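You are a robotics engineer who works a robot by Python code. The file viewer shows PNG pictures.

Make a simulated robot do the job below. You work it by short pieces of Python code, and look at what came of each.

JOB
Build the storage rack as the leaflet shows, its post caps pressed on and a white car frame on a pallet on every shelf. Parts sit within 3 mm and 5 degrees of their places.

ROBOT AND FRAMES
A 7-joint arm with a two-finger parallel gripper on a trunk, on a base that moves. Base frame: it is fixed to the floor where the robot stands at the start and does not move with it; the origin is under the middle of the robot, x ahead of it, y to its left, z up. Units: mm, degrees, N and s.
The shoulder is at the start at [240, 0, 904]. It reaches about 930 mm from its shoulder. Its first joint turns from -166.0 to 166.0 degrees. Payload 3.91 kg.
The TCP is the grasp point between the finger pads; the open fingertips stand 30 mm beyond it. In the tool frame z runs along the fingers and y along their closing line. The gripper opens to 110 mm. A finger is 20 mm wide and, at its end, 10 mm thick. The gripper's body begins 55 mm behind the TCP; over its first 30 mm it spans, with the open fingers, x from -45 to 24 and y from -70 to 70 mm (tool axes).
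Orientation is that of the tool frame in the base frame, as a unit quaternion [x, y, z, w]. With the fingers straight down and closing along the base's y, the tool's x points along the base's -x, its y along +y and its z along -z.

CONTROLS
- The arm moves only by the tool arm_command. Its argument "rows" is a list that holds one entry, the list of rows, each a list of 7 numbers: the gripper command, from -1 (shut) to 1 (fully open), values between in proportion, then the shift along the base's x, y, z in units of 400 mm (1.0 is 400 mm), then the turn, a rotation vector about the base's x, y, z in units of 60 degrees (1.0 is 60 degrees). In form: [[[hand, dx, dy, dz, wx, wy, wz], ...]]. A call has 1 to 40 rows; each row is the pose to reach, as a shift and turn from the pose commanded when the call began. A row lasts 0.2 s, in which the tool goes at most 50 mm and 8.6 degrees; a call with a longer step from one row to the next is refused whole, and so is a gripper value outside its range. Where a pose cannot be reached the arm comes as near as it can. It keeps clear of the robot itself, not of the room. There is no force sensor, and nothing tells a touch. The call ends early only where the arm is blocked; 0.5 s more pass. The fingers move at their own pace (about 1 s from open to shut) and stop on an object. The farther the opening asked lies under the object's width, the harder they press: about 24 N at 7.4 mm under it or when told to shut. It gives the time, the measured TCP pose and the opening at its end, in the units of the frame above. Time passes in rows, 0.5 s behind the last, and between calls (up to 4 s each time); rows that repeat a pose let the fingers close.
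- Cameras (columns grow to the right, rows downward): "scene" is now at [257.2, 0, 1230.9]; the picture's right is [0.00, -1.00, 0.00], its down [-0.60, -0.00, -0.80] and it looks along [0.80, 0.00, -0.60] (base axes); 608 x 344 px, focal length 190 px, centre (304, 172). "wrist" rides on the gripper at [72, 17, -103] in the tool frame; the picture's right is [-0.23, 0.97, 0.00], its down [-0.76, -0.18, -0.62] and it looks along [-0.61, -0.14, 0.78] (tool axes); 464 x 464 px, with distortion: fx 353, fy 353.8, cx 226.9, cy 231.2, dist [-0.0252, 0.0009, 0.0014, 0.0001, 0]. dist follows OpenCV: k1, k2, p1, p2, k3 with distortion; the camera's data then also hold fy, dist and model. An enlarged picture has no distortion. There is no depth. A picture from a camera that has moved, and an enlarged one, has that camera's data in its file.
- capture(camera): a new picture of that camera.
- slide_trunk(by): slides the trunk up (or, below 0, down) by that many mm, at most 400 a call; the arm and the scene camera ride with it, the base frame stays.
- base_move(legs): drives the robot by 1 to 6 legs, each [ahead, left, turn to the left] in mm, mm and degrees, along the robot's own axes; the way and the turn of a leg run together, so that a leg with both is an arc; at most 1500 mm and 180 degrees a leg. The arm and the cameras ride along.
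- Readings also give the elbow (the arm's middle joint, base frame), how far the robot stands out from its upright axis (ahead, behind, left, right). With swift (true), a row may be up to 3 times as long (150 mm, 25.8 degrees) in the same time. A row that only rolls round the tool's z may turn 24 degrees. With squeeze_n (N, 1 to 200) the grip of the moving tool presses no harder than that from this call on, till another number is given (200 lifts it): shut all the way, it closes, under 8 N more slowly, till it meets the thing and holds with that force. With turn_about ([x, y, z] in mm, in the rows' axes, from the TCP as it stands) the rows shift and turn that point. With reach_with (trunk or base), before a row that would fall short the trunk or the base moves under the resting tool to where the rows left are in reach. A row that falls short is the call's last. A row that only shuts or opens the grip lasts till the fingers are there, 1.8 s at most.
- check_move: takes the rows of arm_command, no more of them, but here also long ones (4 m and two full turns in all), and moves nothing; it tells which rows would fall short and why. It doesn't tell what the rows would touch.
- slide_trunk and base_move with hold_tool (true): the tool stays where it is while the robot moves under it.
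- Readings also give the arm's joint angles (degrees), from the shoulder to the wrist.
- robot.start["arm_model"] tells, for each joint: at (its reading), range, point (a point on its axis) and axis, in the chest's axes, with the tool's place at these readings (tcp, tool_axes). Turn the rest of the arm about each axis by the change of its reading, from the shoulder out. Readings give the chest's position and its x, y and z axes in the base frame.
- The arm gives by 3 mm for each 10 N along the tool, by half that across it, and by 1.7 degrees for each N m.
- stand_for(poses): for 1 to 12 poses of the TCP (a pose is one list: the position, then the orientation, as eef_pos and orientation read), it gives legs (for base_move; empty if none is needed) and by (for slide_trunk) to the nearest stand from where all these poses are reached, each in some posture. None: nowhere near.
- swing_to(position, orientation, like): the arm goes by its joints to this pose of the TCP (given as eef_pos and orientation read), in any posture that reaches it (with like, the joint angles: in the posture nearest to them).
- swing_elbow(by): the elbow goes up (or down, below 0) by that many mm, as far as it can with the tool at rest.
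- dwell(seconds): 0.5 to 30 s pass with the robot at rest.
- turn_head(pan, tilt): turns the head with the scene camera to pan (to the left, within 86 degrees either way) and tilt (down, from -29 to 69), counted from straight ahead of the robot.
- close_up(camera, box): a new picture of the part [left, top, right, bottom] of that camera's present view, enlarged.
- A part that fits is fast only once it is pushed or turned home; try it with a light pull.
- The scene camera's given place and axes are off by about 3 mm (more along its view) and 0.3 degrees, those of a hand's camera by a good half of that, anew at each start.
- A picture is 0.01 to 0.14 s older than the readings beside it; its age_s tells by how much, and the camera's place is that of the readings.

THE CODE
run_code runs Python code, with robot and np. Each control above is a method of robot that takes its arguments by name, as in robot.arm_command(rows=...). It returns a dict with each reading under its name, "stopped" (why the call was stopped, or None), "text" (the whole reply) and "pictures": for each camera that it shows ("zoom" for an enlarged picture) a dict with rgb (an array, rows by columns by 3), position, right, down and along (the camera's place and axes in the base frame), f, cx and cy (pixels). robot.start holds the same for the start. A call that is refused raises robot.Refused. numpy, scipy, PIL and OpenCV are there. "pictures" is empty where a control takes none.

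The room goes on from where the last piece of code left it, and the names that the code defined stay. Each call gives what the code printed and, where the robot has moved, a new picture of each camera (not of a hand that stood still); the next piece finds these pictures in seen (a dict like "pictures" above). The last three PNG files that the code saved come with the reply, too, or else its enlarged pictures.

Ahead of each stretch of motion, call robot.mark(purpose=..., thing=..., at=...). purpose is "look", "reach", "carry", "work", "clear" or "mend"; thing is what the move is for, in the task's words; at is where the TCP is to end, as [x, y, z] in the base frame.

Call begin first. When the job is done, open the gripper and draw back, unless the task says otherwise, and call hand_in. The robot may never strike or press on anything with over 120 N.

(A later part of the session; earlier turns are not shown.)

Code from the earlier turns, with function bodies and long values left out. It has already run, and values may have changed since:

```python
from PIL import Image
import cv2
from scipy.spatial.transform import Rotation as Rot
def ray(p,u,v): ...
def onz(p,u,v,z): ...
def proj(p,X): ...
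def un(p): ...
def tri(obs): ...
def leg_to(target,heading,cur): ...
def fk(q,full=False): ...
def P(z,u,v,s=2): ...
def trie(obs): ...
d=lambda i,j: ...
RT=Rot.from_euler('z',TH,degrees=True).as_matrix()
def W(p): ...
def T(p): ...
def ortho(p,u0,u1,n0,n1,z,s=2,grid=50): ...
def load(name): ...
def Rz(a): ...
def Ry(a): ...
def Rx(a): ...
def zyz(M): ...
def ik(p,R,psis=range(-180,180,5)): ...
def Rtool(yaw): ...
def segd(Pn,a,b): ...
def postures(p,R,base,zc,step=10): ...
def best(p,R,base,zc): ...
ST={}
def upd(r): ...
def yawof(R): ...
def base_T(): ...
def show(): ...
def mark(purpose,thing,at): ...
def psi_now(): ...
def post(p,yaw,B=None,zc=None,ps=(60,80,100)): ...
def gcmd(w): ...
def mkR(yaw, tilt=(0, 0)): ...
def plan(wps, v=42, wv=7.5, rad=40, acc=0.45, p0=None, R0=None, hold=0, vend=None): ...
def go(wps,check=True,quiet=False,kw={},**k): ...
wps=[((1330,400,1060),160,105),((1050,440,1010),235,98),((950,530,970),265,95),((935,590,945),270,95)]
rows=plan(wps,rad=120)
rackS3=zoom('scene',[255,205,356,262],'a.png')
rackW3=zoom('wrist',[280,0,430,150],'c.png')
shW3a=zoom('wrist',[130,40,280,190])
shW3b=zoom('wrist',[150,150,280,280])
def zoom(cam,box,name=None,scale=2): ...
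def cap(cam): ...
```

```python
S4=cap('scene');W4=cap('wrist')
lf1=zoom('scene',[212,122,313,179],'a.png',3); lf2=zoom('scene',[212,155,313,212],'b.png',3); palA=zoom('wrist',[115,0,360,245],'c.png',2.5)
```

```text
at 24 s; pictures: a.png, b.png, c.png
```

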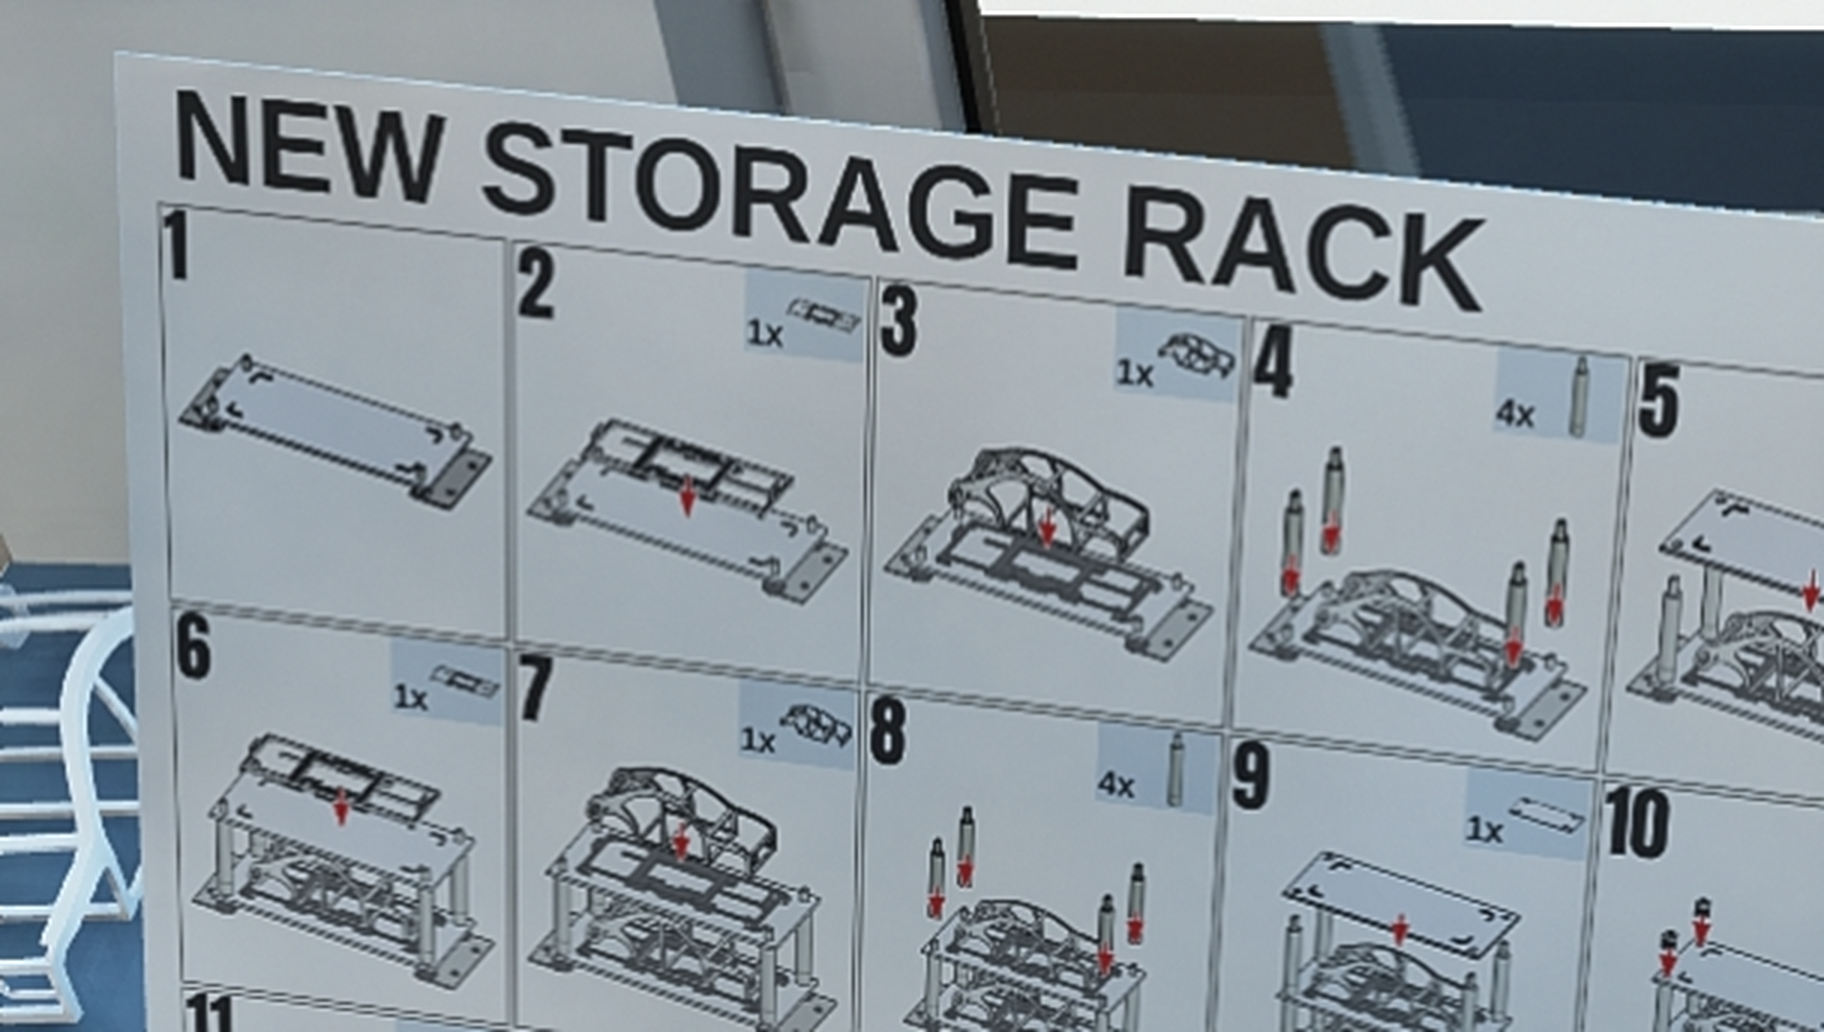

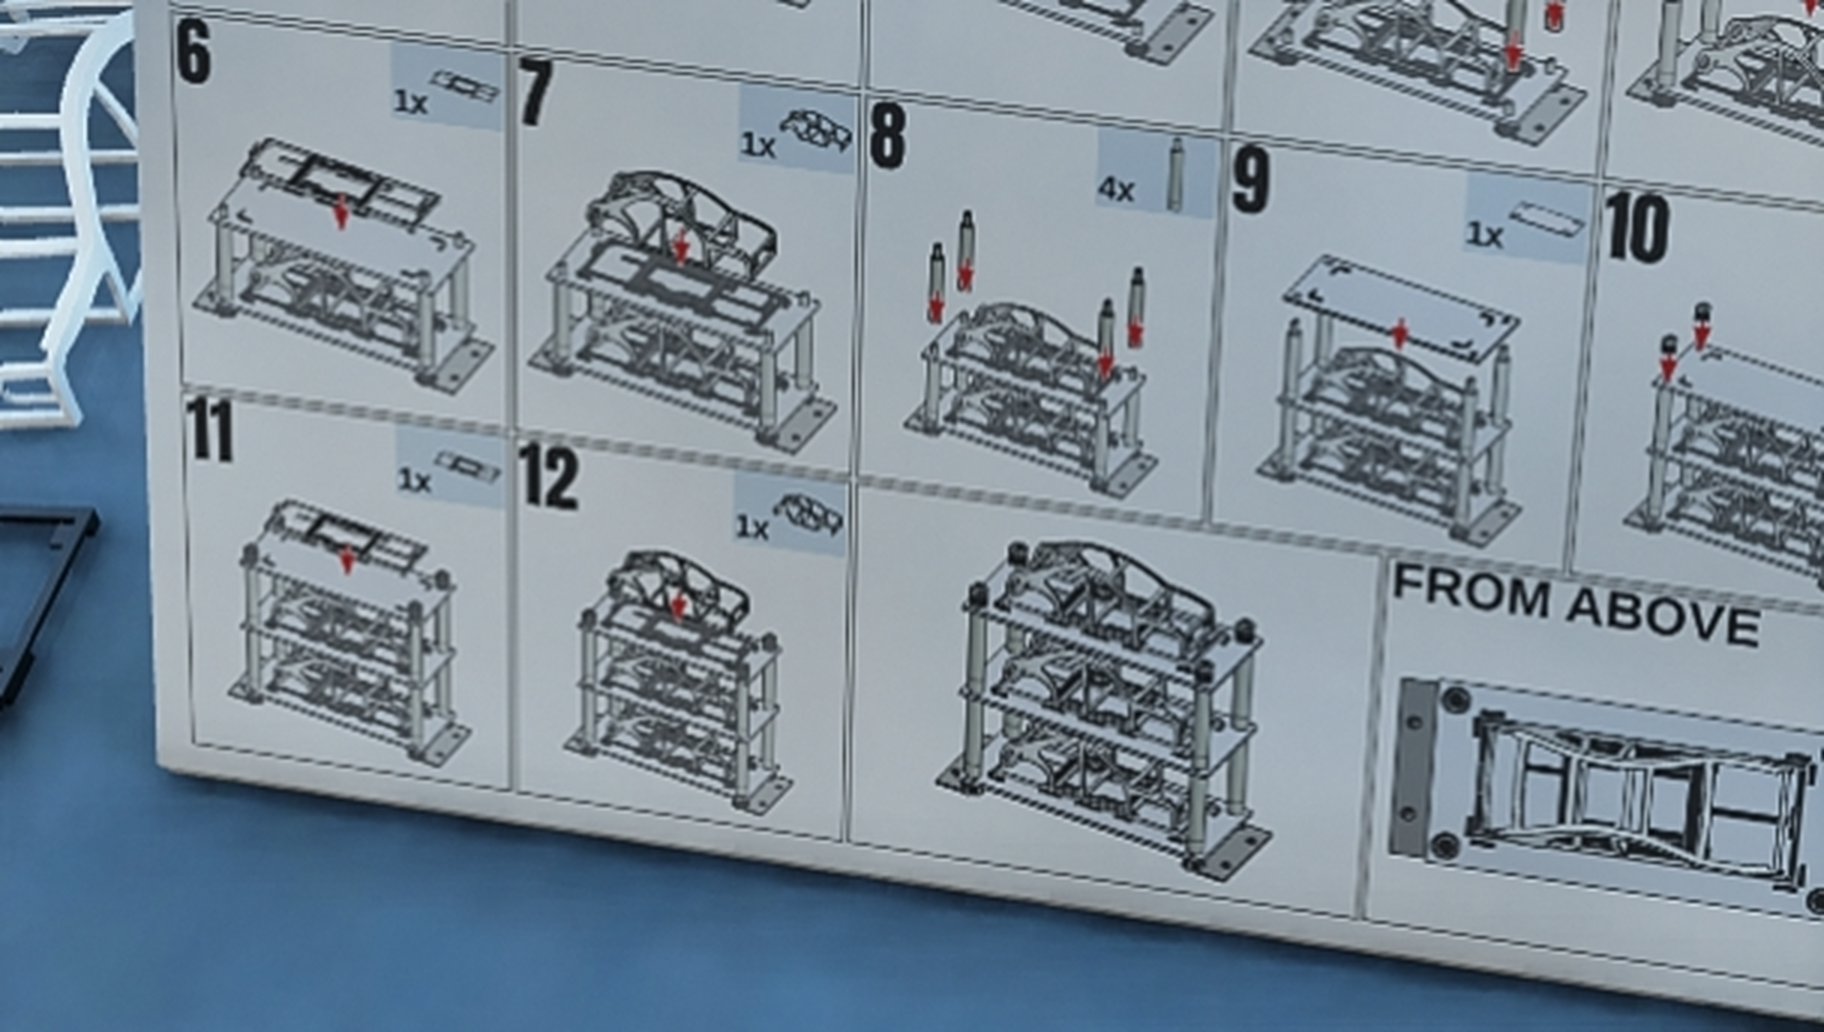

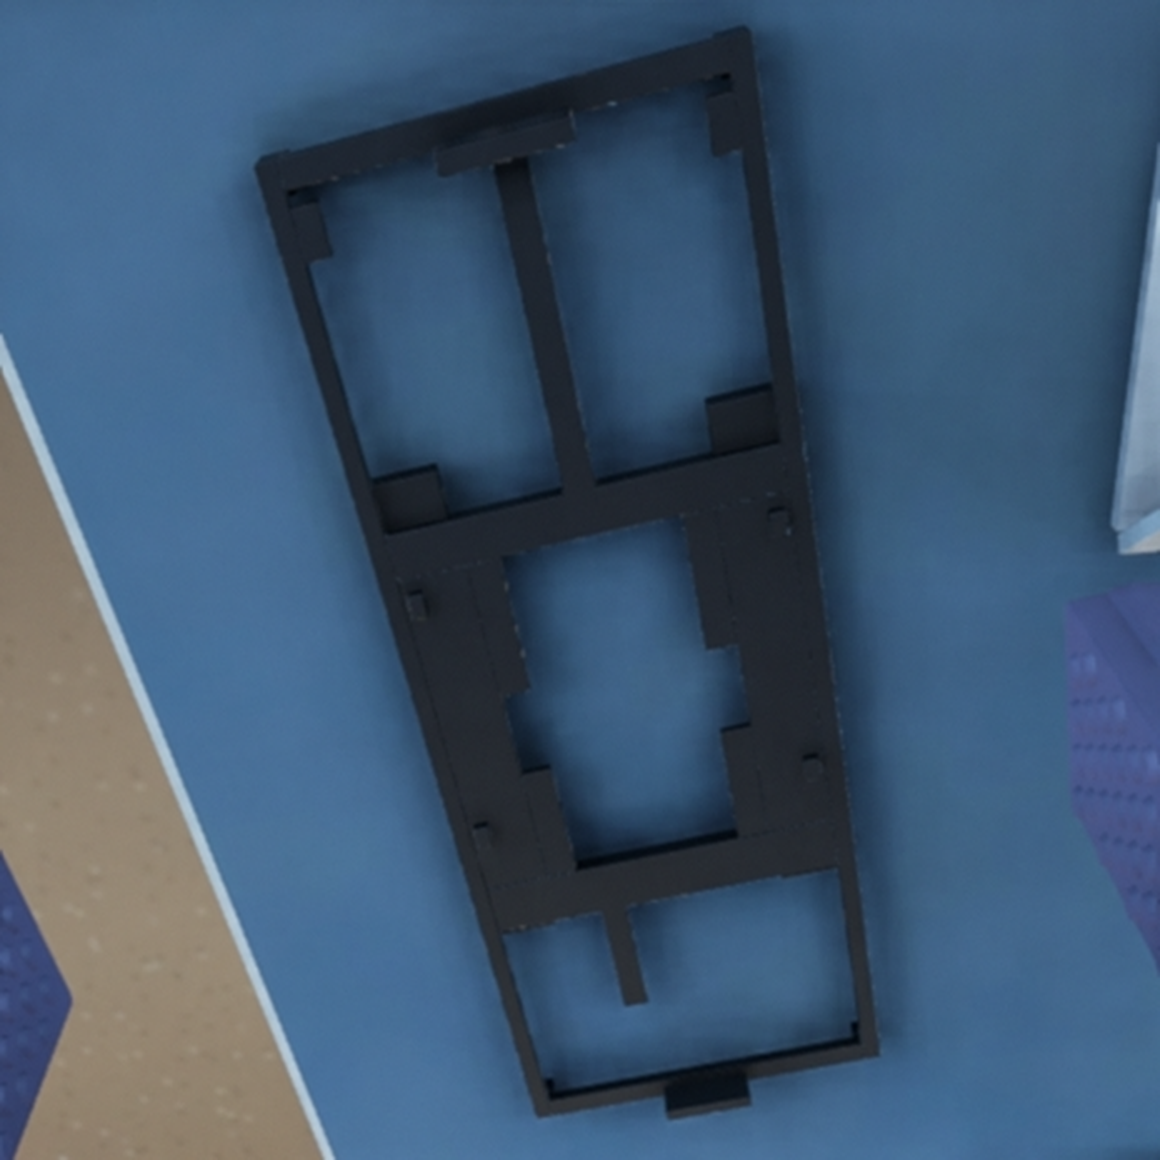

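```python
palS=zoom('scene',[160,170,261,227]); rackS4=zoom('scene',[252,205,353,262],'b.png')
pA1=zoom('wrist',[160,0,290,130]); pA2=zoom('wrist',[185,110,315,240])
def enh(z,lo=None,hi=None,g=0.7):
    a=z['rgb'].astype(float); lo=np.percentile(a,0.5) if lo is None else lo; hi=np.percentile(a,99.5) if hi is None else hi
    return (np.clip((a-lo)/(hi-lo),0,1)**g*255).astype(np.uint8)
def up(a,s=2): return cv2.resize(a,None,fx=s,fy=s,interpolation=cv2.INTER_CUBIC)
Image.fromarray(np.hstack([up(enh(pA1,10,90)),up(enh(pA2,10,90))])).save('c.png')
Image.fromarray(up(enh(palS),2)).save('a.png')
```

```text
at 24 s; pictures: b.png, c.png, a.png
```

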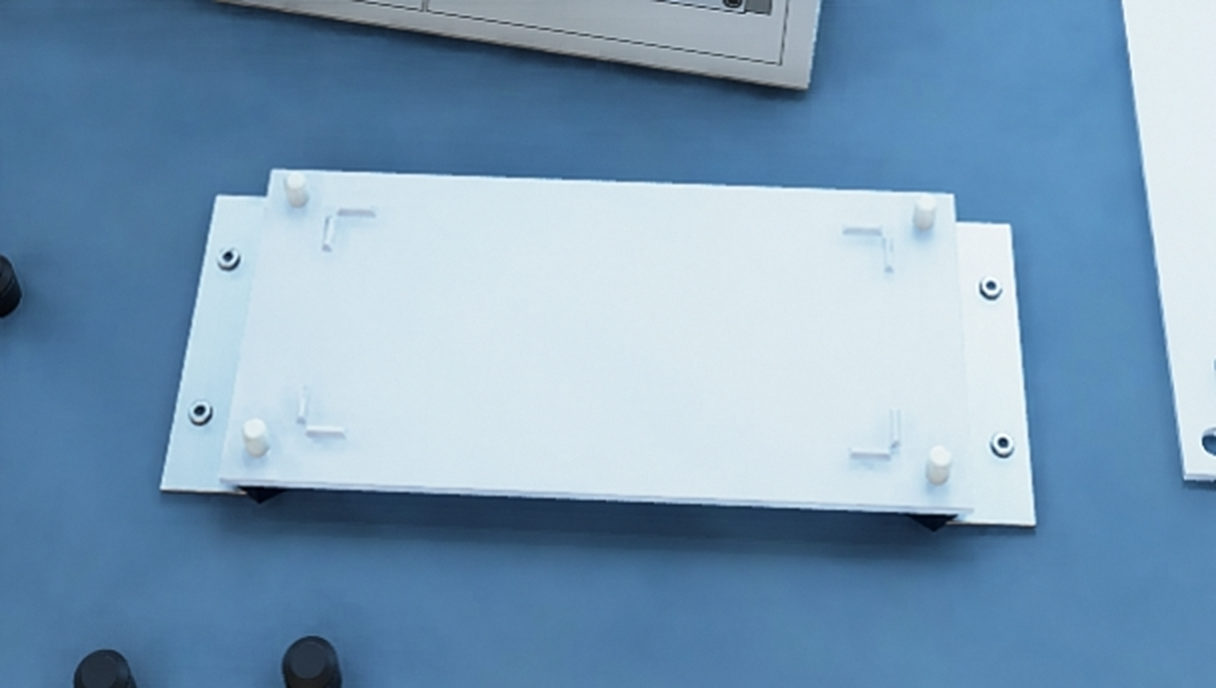

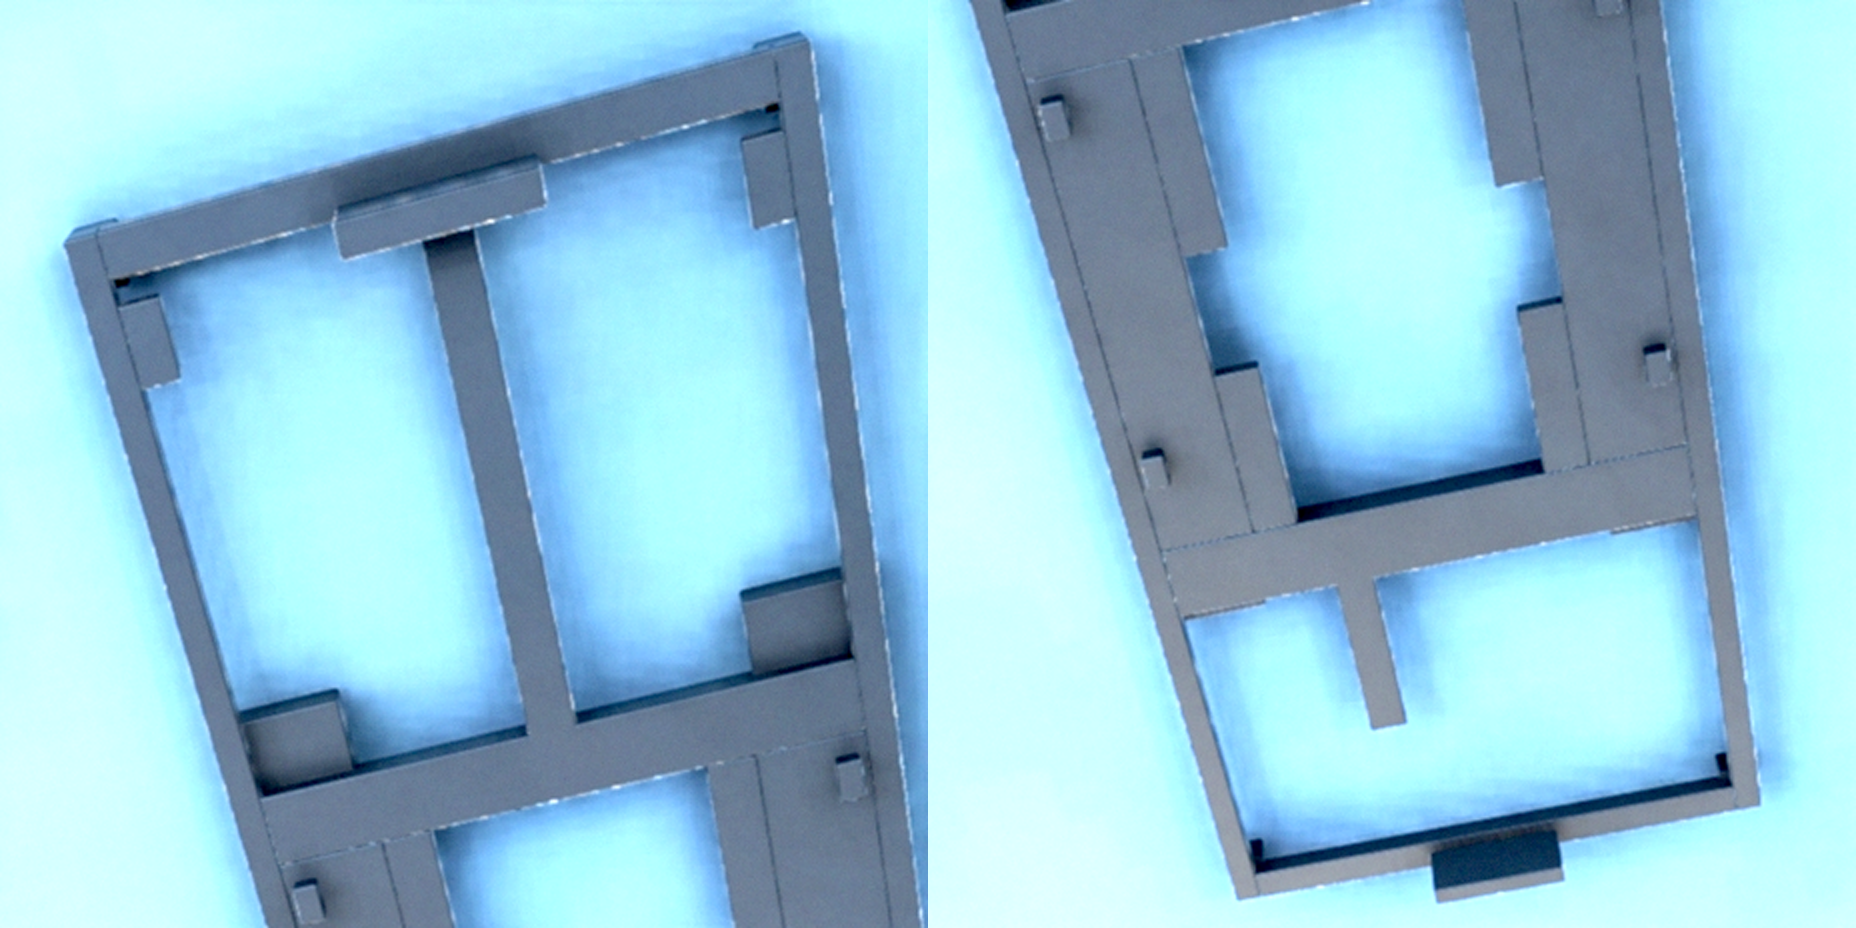

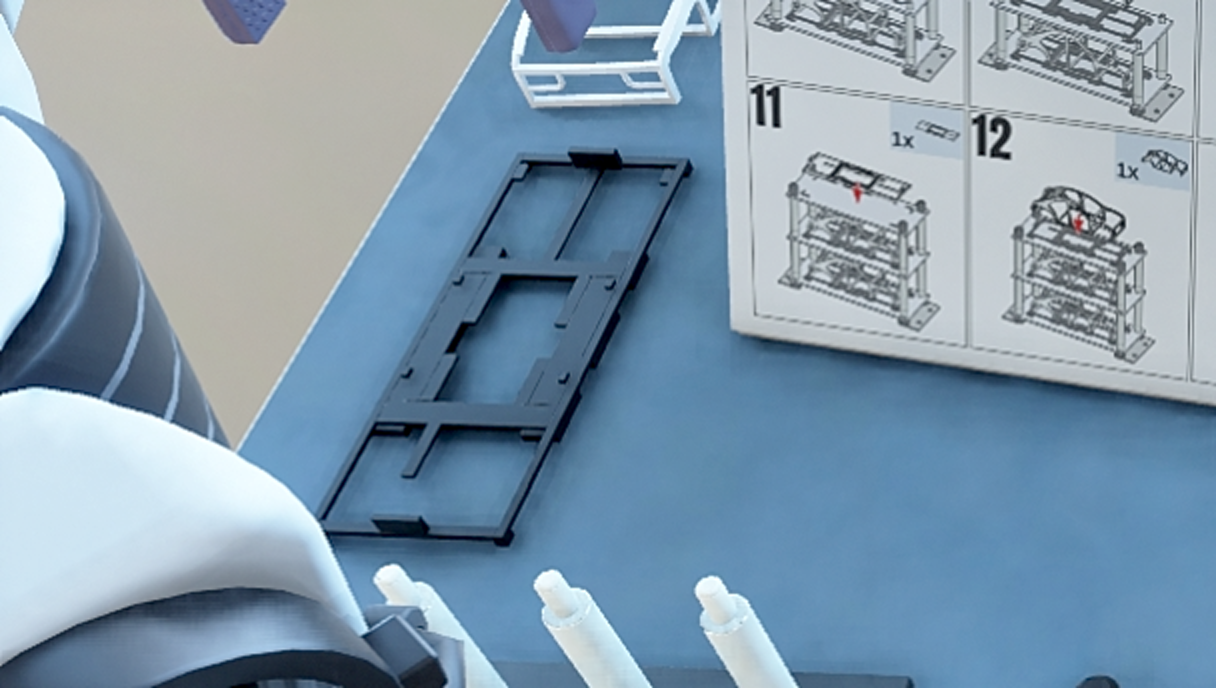

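```python
from scipy.optimize import least_squares
CAL={'wrist':np.zeros(6),'scene':np.zeros(6)}   # shift (mm) and turn (deg) in the camera's own axes
def campose(z,cal=None):
    c=CAL[z['cam']] if cal is None else cal
    Rc=RT.T@np.c_[z['right'],z['down'],z['along']]; u_,_,v_=np.linalg.svd(Rc); Rc=u_@v_
    return T(z['position'])+Rc@c[:3], Rc@Rot.from_rotvec(np.radians(c[3:6])).as_matrix()
def cc(z,cal=None):   # corrected camera, in the table frame
    o,Rc=campose(z,cal); d=dict(z); d.update(position=o,right=Rc[:,0],down=Rc[:,1],along=Rc[:,2]); return d
OBS=[]
def add(z,s,d,du=0):
    for k,(u,v) in d.items(): OBS.append((z,k,(u-du+0.5)/s-0.5,(v+0.5)/s-0.5))
rackS2=load('014_zoom'); rackS2['cam']='scene'; rackS3['cam']='scene'
shS2=load('016_zoom'); shS2['cam']='scene'; shW2=load('018_zoom'); shW2['cam']='wrist'
add(rackS4,2,dict(sLB=(228,258),sLF=(200,411),sRB=(990,287),sRF=(1002,443),cBL=(271,169),cBR=(953,194),cFR=(972,510),cFL=(221,478),fLB=(216,195),fLF=(161,490),fRB=(1011,225),fRF=(1035,524),pBL=(295,181),pBR=(925,204),pFR=(939,456),pFL=(255,429)))
add(rackW3,2,dict(sRF=(104,369),sRB=(119,661),cFR=(175,203),cBR=(197,804),fRF=(47,224),fRB=(82,783),pFR=(253,273),pBR=(261,766)))
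add(rackS2,2,dict(sLB=(118,242),sRB=(1029,271),sRF=(1050,430),cBL=(171,145),cBR=(984,169),cFR=(1019,488),fRB=(1049,211),fRF=(1094,518),fLB=(107,184),pBL=(198,144),pBR=(951,166),pFR=(978,425)))
add(pA1,2,dict(A_fl=(66,243),A_fr=(808,40),A_l1=(308,905),A_r1=(850,781)))
add(pA2,2,dict(A_rl=(1238,899),A_rr=(1759,804),A_l1=(1054,122),A_l2=(1156,474),A_r2=(1658,370)),928)
add(palS,2,dict(A_fl=(519,153),A_fr=(691,158),A_rr=(507,533),A_l1=(458,280),A_r1=(610,282),A_l2=(406,372),A_r2=(564,377)))
add(shS2,2,dict(h1=(312,79),h2=(566,85),h3=(432,578),h4=(757,589),k1=(277,60),k2=(590,67),k3=(398,610),k4=(808,623)))
add(shW2,2,dict(h1=(804,681),h2=(632,706),h3=(735,233),h4=(511,275),k1=(828,695),k2=(617,725),k3=(761,198),k4=(475,253)))
PTS={}
def bundle(levels=(),verbose=True,vsig=(0.25,0.04),sigpx=0.6):
    global PTS
    names=sorted({o[1] for o in OBS}); inlev={n for l in levels for n in l}
    names=[n for n in names if len({tuple(np.round(o[0]['position'])) for o in OBS if o[1]==n})>1 or n in inlev]
    ob=[o for o in OBS if o[1] in names]
    views=sorted({(o[0]['cam'],)+tuple(np.round(np.array(o[0]['position'])/2)) for o in ob}); vi=lambda z:views.index((z['cam'],)+tuple(np.round(np.array(z['position'])/2)))
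    X0=[]
    for n in names:
        oo=[(cc(o[0]),o[2],o[3]) for o in ob if o[1]==n]
        X0.append(tri(oo) if len({tuple(np.round(o[0]['position']/5)) for o in oo})>1 else onz(*oo[0],810))
    pics=[];
    for o in ob:
        if not any(o[0] is p_ for p_ in pics): pics.append(o[0])
    G=[(z,vi(z),[names.index(o[1]) for o in ob if o[0] is z],np.array([o[2:] for o in ob if o[0] is z])) for z in pics]
    nv=len(views)
    def f(x):
        cal={'wrist':x[:6],'scene':x[6:12]}; V=x[12:12+6*nv].reshape(-1,6); X=x[12+6*nv:].reshape(-1,3)
        r=[x[:3]/1.2,x[3:6]/0.15,x[6:9]/np.array([2,2,3.5]),x[9:12]/0.25,(V[:,:3]/vsig[0]).ravel(),(V[:,3:]/vsig[1]).ravel()]
        for l in levels:
            zz=X[[names.index(n) for n in l],2]; r.append((zz-zz.mean())/0.1)
        for z,v,ii,uv in G: r.append(((proj(cc(z,cal[z['cam']]+V[v]),X[ii])-uv)/sigpx).ravel())
        return np.concatenate(r)
    s=least_squares(f,np.r_[CAL['wrist'],CAL['scene'],np.zeros(6*nv),np.ravel(X0)],loss='soft_l1',f_scale=2)
    CAL['wrist']=s.x[:6];CAL['scene']=s.x[6:12]; X=s.x[12+6*nv:].reshape(-1,3); PTS=dict(zip(names,X))
    sd=np.sqrt(np.diag(np.linalg.pinv(s.jac.T@s.jac)))
    print('cal',CAL,'sd',sd[:12]); V=s.x[12:12+6*nv].reshape(-1,6); print('view dev max',abs(V).max(0))
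    if verbose:
        for i,n in enumerate(names):
            e=[np.round(np.linalg.norm(proj(cc(o[0],CAL[o[0]['cam']]+V[vi(o[0])]),X[i])[0]-o[2:]),1) for o in ob if o[1]==n]
            print(n,X[i],sd[12+6*nv+3*i:12+6*nv+3*i+3],[float(x) for x in e])
LEV=[['sLB','sLF','sRB','sRF'],['cBL','cBR','cFR','cFL'],['fLB','fLF','fRB','fRF'],['pBL','pBR','pFR','pFL'],['A_fl','A_fr','A_rl','A_rr'],['A_l1','A_l2','A_r1','A_r2'],['h1','h2','h3','h4','k1','k2','k3','k4']]
bundle(LEV)
```

```text
cal {'wrist': array([ 1.16,  1.24,  0.21,  0.13, -0.02, -0.01]), 'scene': array([ 1.47,  2.35, -0.05, -0.01,  0.01,  0.41])} sd [0.98 1.16 1.07 0.14 0.12 0.13 1.44 1.5  1.39 0.1  0.1  0.12]
view dev max [0.53 0.23 0.07 0.04 0.08 0.05]
A_fl [909.03 633.22 807.14] [0.94 1.02 1.85] [0.1, 0.6]
A_fr [974.17 633.21 807.13] [0.73 0.95 1.85] [0.1, 0.7]
A_l1 [913.64 571.55 808.54] [0.88 0.9  1.8 ] [0.2, 0.1, 0.9]
A_l2 [913.71 530.55 808.56] [0.87 0.89 1.8 ] [0.2, 0.6]
A_r1 [968.92 571.47 808.59] [0.71 0.83 1.8 ] [0.1, 0.7]
A_r2 [968.93 530.43 808.57] [0.7  0.81 1.8 ] [0.0, 0.1]
A_rl [908.66 468.9  807.15] [0.9  0.98 1.85] [0.0]
A_rr [973.79 468.87 807.17] [0.7  0.84 1.84] [0.6, 1.8]
cBL [1263.52  454.97  815.02] [0.92 1.24 2.01] [0.1, 0.1]
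cBR [1477.11  454.73  815.03] [0.75 1.46 2.01] [0.1, 0.6, 0.7]
cFL [1264.61  355.54  815.02] [0.92 1.06 2.02] [0.0]
cFR [1477.07  355.24  815.01] [0.78 1.2  2.01] [0.6, 0.7, 0.7]
fLB [1244.82  452.28  802.21] [0.96 1.24 2.06] [0.5, 0.5]
fLF [1245.27  356.93  802.22] [0.95 1.07 2.06] [0.0]
fRB [1496.13  452.3   802.21] [0.76 1.48 2.06] [0.5, 0.3, 0.4]
fRF [1495.85  356.86  802.23] [0.79 1.23 2.06] [0.9, 0.4, 0.5]
h1 [1550.05  577.76  803.13] [0.99 2.28 2.31] [0.0, 0.1]
h2 [1630.03  577.83  803.13] [1.26 2.37 2.31] [0.1, 0.1]
h3 [1550.22  383.65  803.13] [0.95 1.45 2.31] [0.1, 0.2]
h4 [1630.13  383.37  803.14] [1.23 1.55 2.31] [0.5, 0.6]
k1 [1540.28  587.22  803.13] [0.97 2.32 2.31] [0.3, 0.3]
k2 [1639.75  587.29  803.13] [1.31 2.44 2.31] [0.2, 0.4]
k3 [1539.97  373.92  803.12] [0.93 1.41 2.31] [0.6, 0.7]
k4 [1639.79  373.88  803.12] [1.27 1.53 2.31] [0.1, 0.2]
pBL [1273.78  445.41  825.34] [0.91 1.22 1.98] [0.6, 0.6]
pBR [1467.17  445.16  825.34] [0.74 1.42 1.98] [0.5, 0.3, 0.8]
pFL [1273.98  365.53  825.33] [0.91 1.07 1.99] [0.0]
pFR [1467.34  365.18  825.32] [0.77 1.21 1.98] [0.7, 0.6, 0.5]
sLB [1252.71  429.93  804.13] [0.94 1.18 2.06] [0.2, 0.2]
sLF [1252.76  380.16  804.12] [0.93 1.11 2.06] [0.0]
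sRB [1488.17  429.62  804.12] [0.75 1.41 2.06] [0.2, 0.2, 0.1]
sRF [1488.1   379.89  804.13] [0.77 1.27 2.05] [0.2, 0.1, 0.0]
at 24 s; pictures: none, as the robot has not moved
```

```python
mark('reach','first pallet',[941.4,551,832])
go([((941.4,551,880),270,85),((941.4,551,852),270,85)],rad=25)
pA3=zoom('wrist',[60,0,400,300],'a.png',2.5); pS3=zoom('scene',[160,160,261,217],'b.png')
```

```text
check: every row is in reach
t 25.8 p [940.68 549.87 850.5 ] yaw -90.15 zaxis deg [0.06 0.1 ] w 89.6 | q [-69.  88. 101.  57.  86.  80.  15.] elb [1066.  216. 1116.] chest z 1135.7 base [1405.2 -171.3   93. ] stopped None
  !! joints allow a turn about the tool's z of: [150.0, -190.0]
at 26 s; pictures: scene, wrist, a.png, b.png
```

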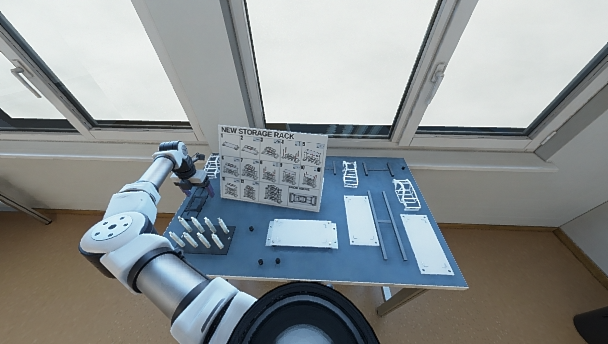

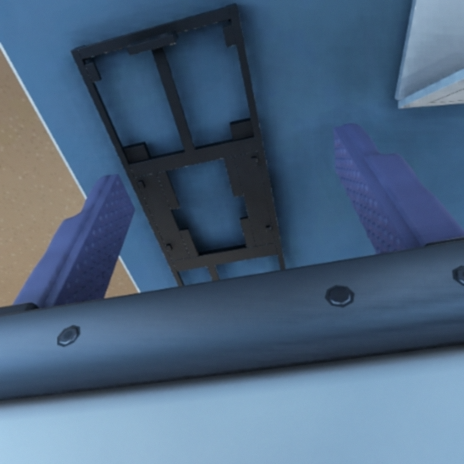

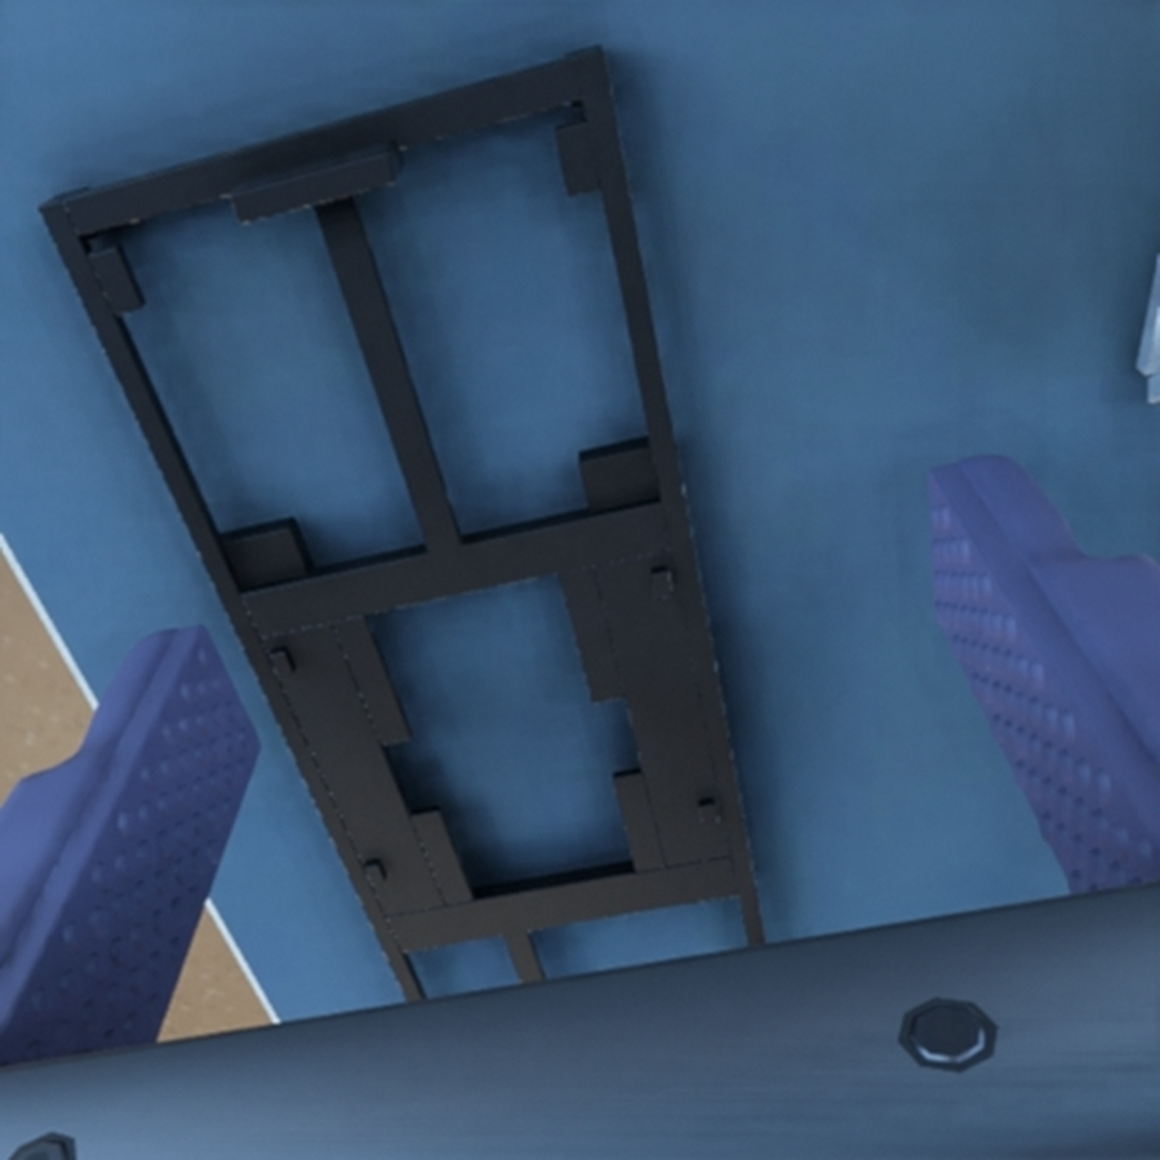

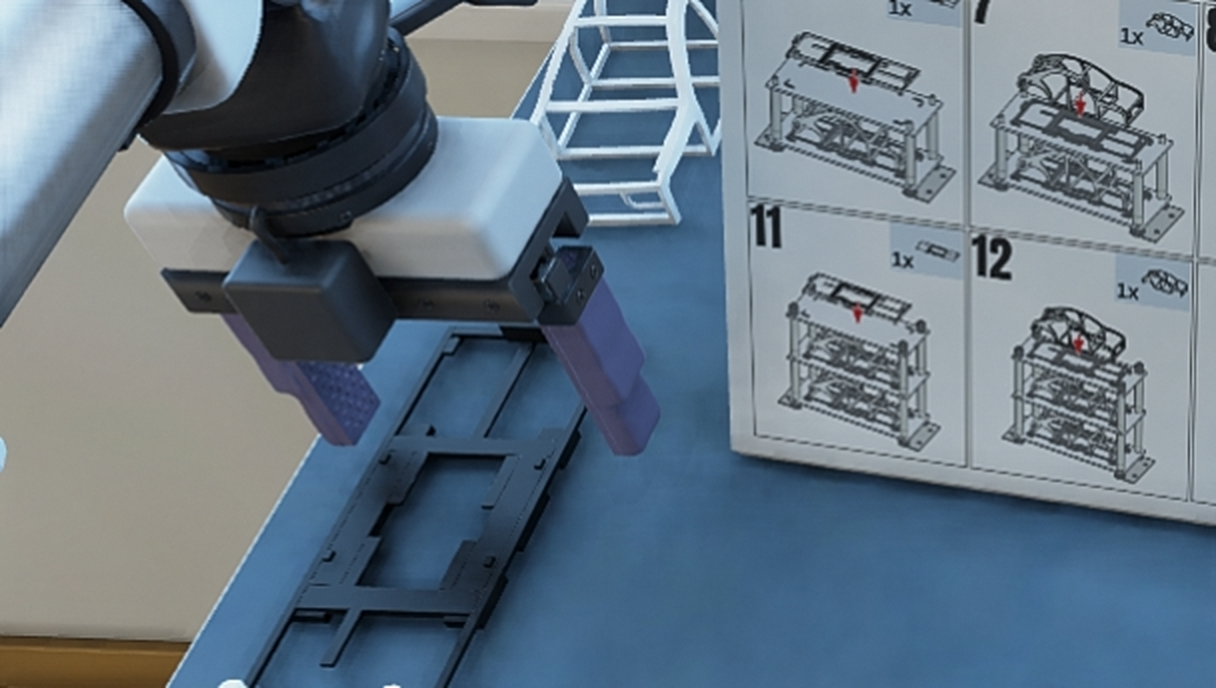

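```python
def tool2T(z,p): return z['tp']+np.array(p,float)@z['tR'].T
def T2tool(z,X): return (np.array(X,float)-z['tp'])@z['tR']
fL=zoom('wrist',[70,160,150,240]); fR=zoom('wrist',[310,105,390,185])
def draw(z,pts=None,lines=None,s=2,col=(255,0,0),img=None,e=None):
    a=up(z['rgb'] if e is None else enh(z,*e),s).copy() if img is None else img
    c=cc(z); f=lambda X:(proj(c,X)+0.5)*s-0.5
    for l in (lines or []):
        cv2.polylines(a,[np.round(f(l)*16).astype(np.int32)],False,col,1,cv2.LINE_AA,4)
    if pts is not None:
        for u in f(pts): cv2.circle(a,tuple(int(x) for x in np.round(u*16)),32,col,1,cv2.LINE_AA,4)
    return a
def fingers(z,w): return [tool2T(z,[[10,s*w/2,0],[10,s*w/2,30],[-10,s*w/2,30],[-10,s*w/2,0]]) for s in (1,-1)]
def save(name,*imgs): Image.fromarray(np.hstack(imgs)).save(name)
save('a.png',draw(fL,lines=fingers(fL,89.6),e=()),draw(fR,lines=fingers(fR,89.6),e=()))
save('b.png',draw(pS3,lines=fingers(pS3,89.6),s=3))
add(pA3,2.5,dict(A_fl=(40,209),A_fr=(605,53),A_l1=(284,663),A_r1=(663,585),A_l2=(376,875),A_r2=(710,813)))
bundle(LEV,False)
for k in PTS:
    if k[0]=='A' or k in('cBL','fLB','h1'): print(k,PTS[k])
```

```text
cal {'wrist': array([ 3.1 , -0.29, -1.02, -0.18, -0.19, -0.23]), 'scene': array([ 0.88,  2.92, -1.21,  0.04, -0.03,  0.24])} sd [1.39 1.09 1.22 0.15 0.15 0.16 1.5  1.65 1.55 0.11 0.11 0.14]
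view dev max [ 6.1  20.68 15.61  0.08  0.07  0.05]
A_fl [907.85 631.21 807.4 ]
A_fr [972.78 631.3  807.38]
A_l1 [912.5  569.59 808.43]
A_l2 [912.52 528.52 808.46]
A_r1 [967.67 569.71 808.49]
A_r2 [967.74 528.72 808.46]
A_rl [907.54 466.8  807.4 ]
A_rr [972.66 467.16 807.41]
cBL [1262.62  454.27  815.04]
fLB [1243.93  451.55  802.18]
h1 [1549.49  578.76  803.13]
at 26 s; pictures: a.png, b.png
```

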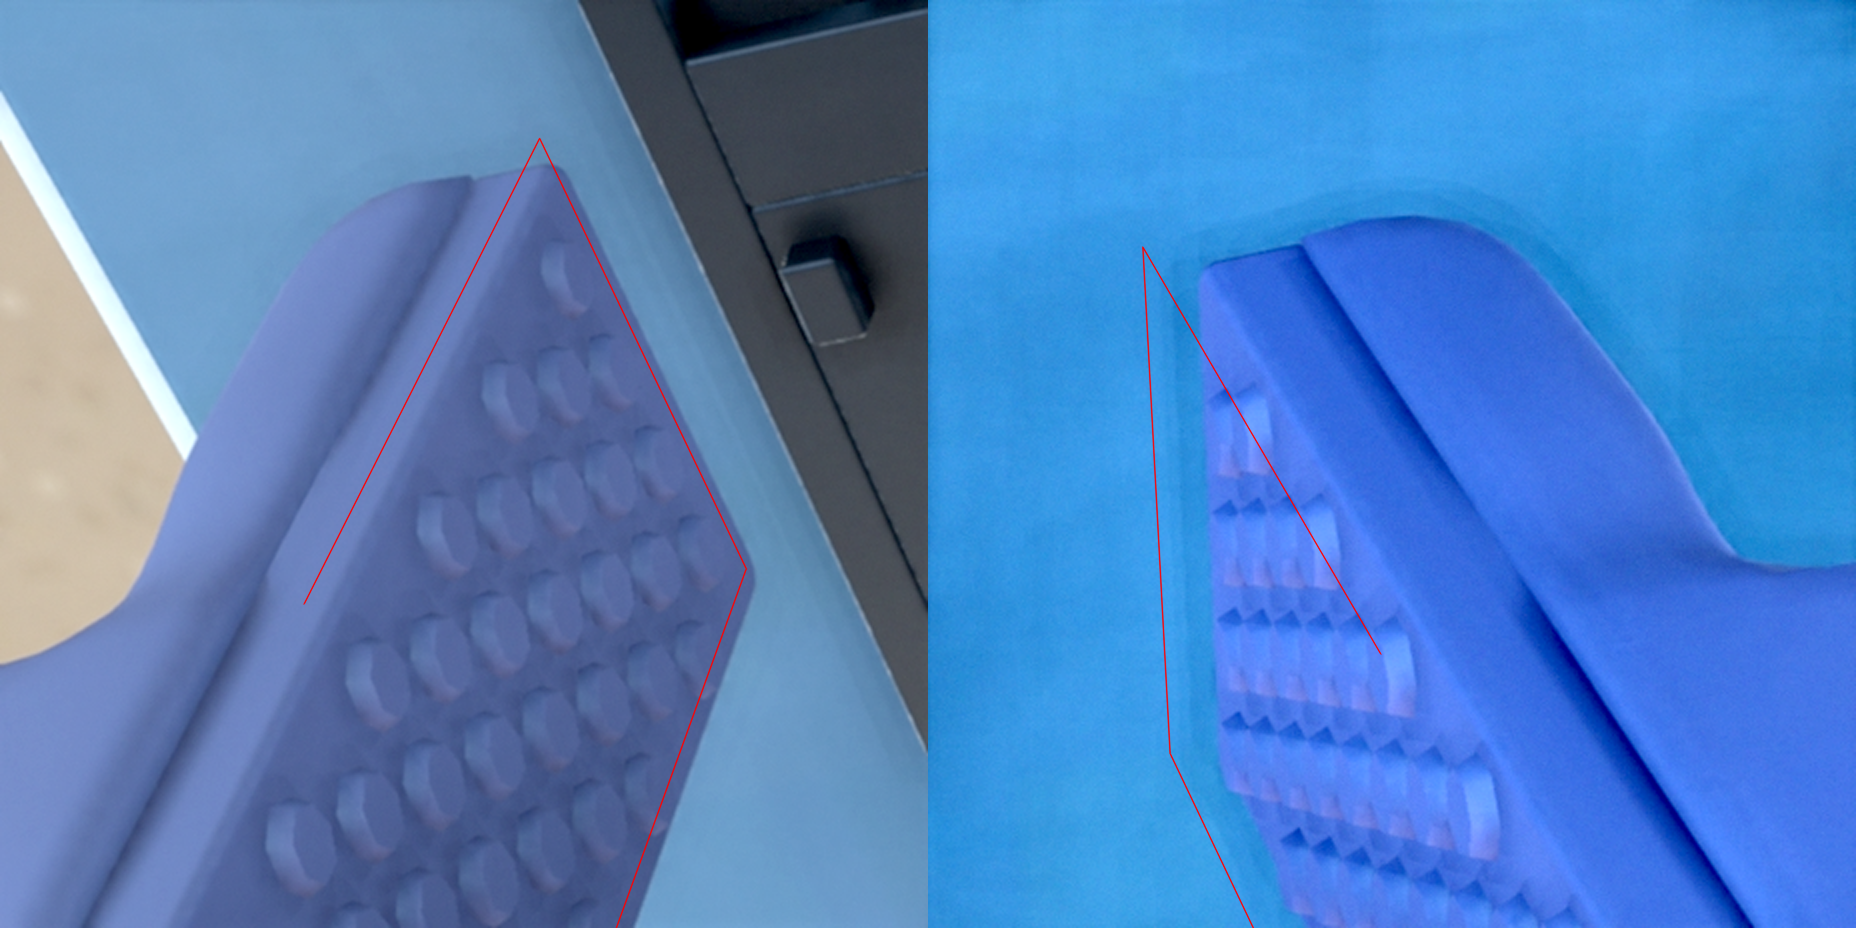

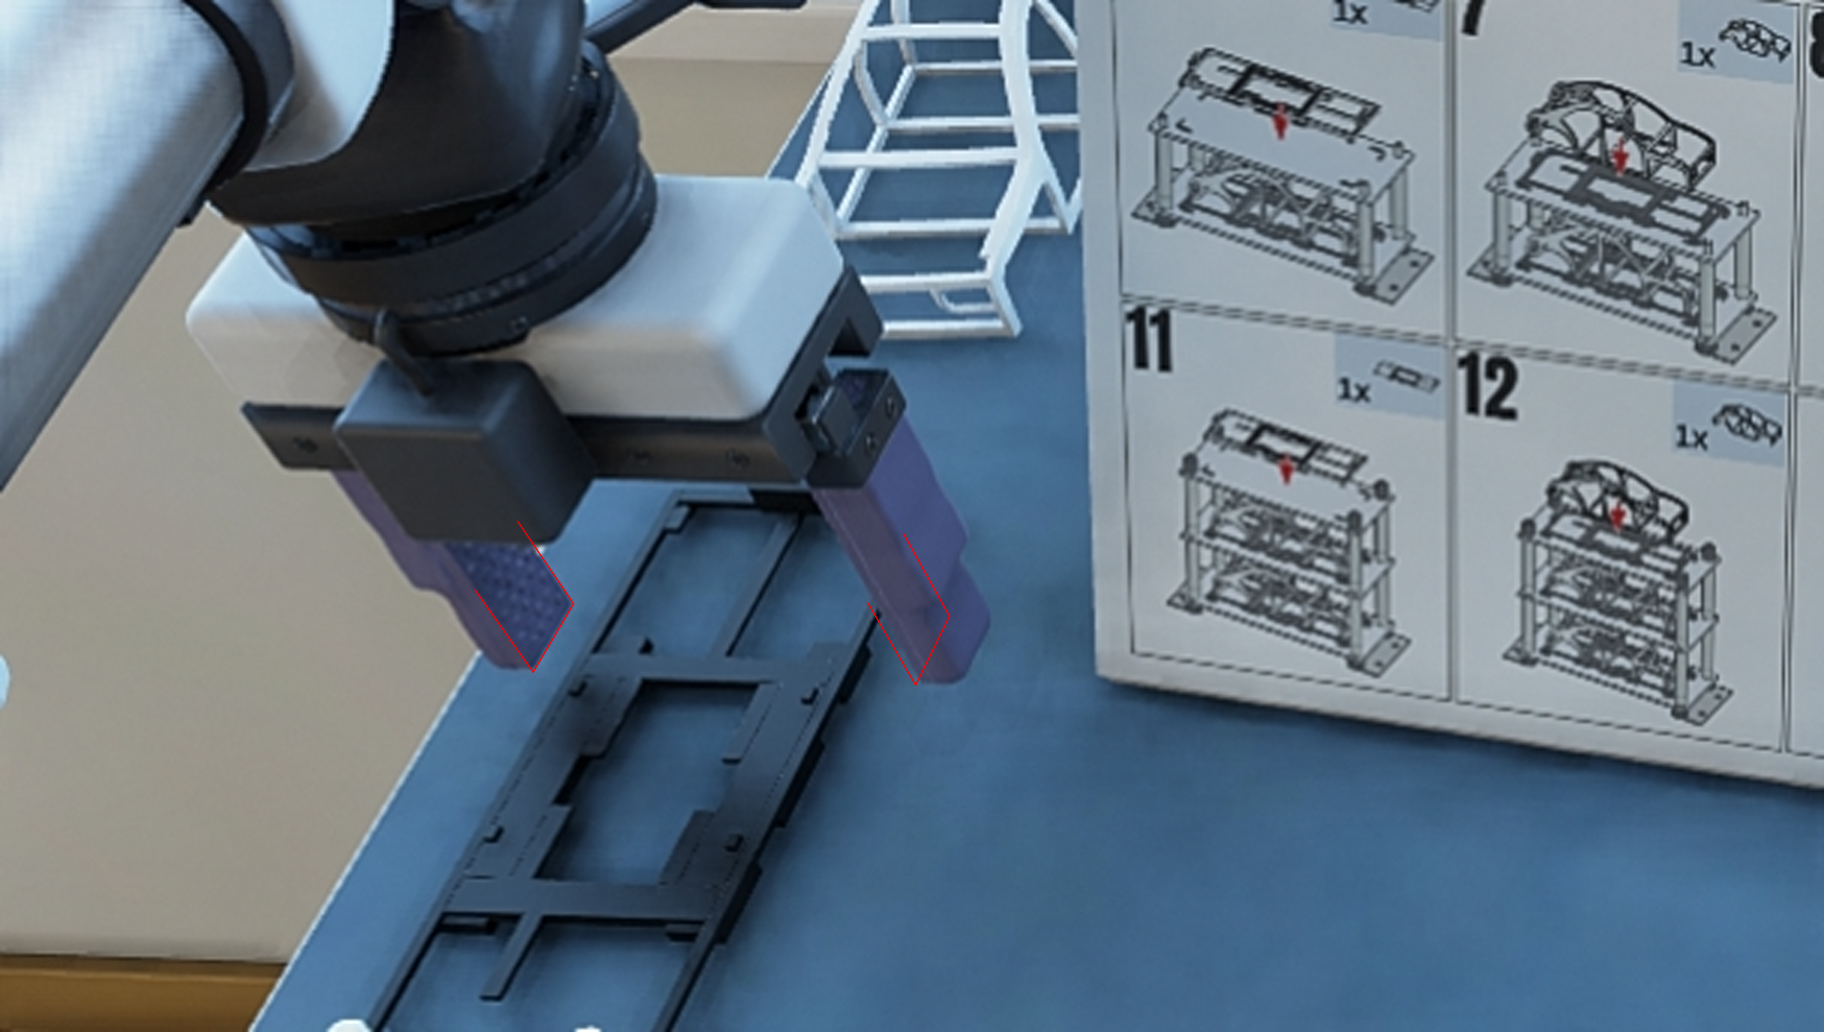

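```python
OBS[:]=[o for o in OBS if o[0] is not pA3]
add(pA3,2.5,dict(A2_fl=(40,209),A2_fr=(605,53),A2_l1=(284,663),A2_r1=(663,585),A2_l2=(376,875),A2_r2=(710,813)))
add(pS3,2,dict(A2_fl=(449,328),A2_l1=(385,458),A2_r1=(539,463),A2_l2=(329,555),A2_r2=(490,561)))
CAL['wrist']=np.zeros(6);CAL['scene']=np.zeros(6)
LEV.append(['A2_l1','A2_l2','A2_r1','A2_r2']);LEV.append(['A2_fl','A2_fr'])
bundle(LEV,False)
for k in PTS:
    if k[0]=='A' or k in('cBL','fLB','h1'): print(k,PTS[k])
S5=cap('scene')
x=np.vstack([S4['rgb'][140:300,130:480],S5['rgb'][140:300,130:480]])
save('a.png',up(x,3))
```

```text
cal {'wrist': array([ 1.21,  1.23,  0.22,  0.13, -0.02, -0.01]), 'scene': array([ 1.38,  2.25, -0.04, -0.02,  0.01,  0.42])} sd [0.91 1.14 1.06 0.13 0.12 0.12 1.42 1.44 1.37 0.1  0.1  0.12]
view dev max [0.53 0.23 0.07 0.04 0.08 0.05]
A2_fl [893.58 606.2  806.2 ]
A2_fr [959.28 606.17 806.2 ]
A2_l1 [899.17 544.99 808.37]
A2_l2 [898.94 504.04 808.38]
A2_r1 [954.1  544.79 808.38]
A2_r2 [954.21 504.16 808.36]
A_fl [909.06 633.22 807.17]
A_fr [974.19 633.21 807.16]
A_l1 [913.68 571.57 808.58]
A_l2 [913.74 530.58 808.6 ]
A_r1 [968.94 571.49 808.63]
A_r2 [968.95 530.46 808.61]
A_rl [908.69 468.95 807.18]
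A_rr [973.81 468.91 807.2 ]
cBL [1263.49  454.96  815.04]
fLB [1244.79  452.27  802.24]
h1 [1550.02  577.67  803.14]
at 26 s; pictures: a.png
```

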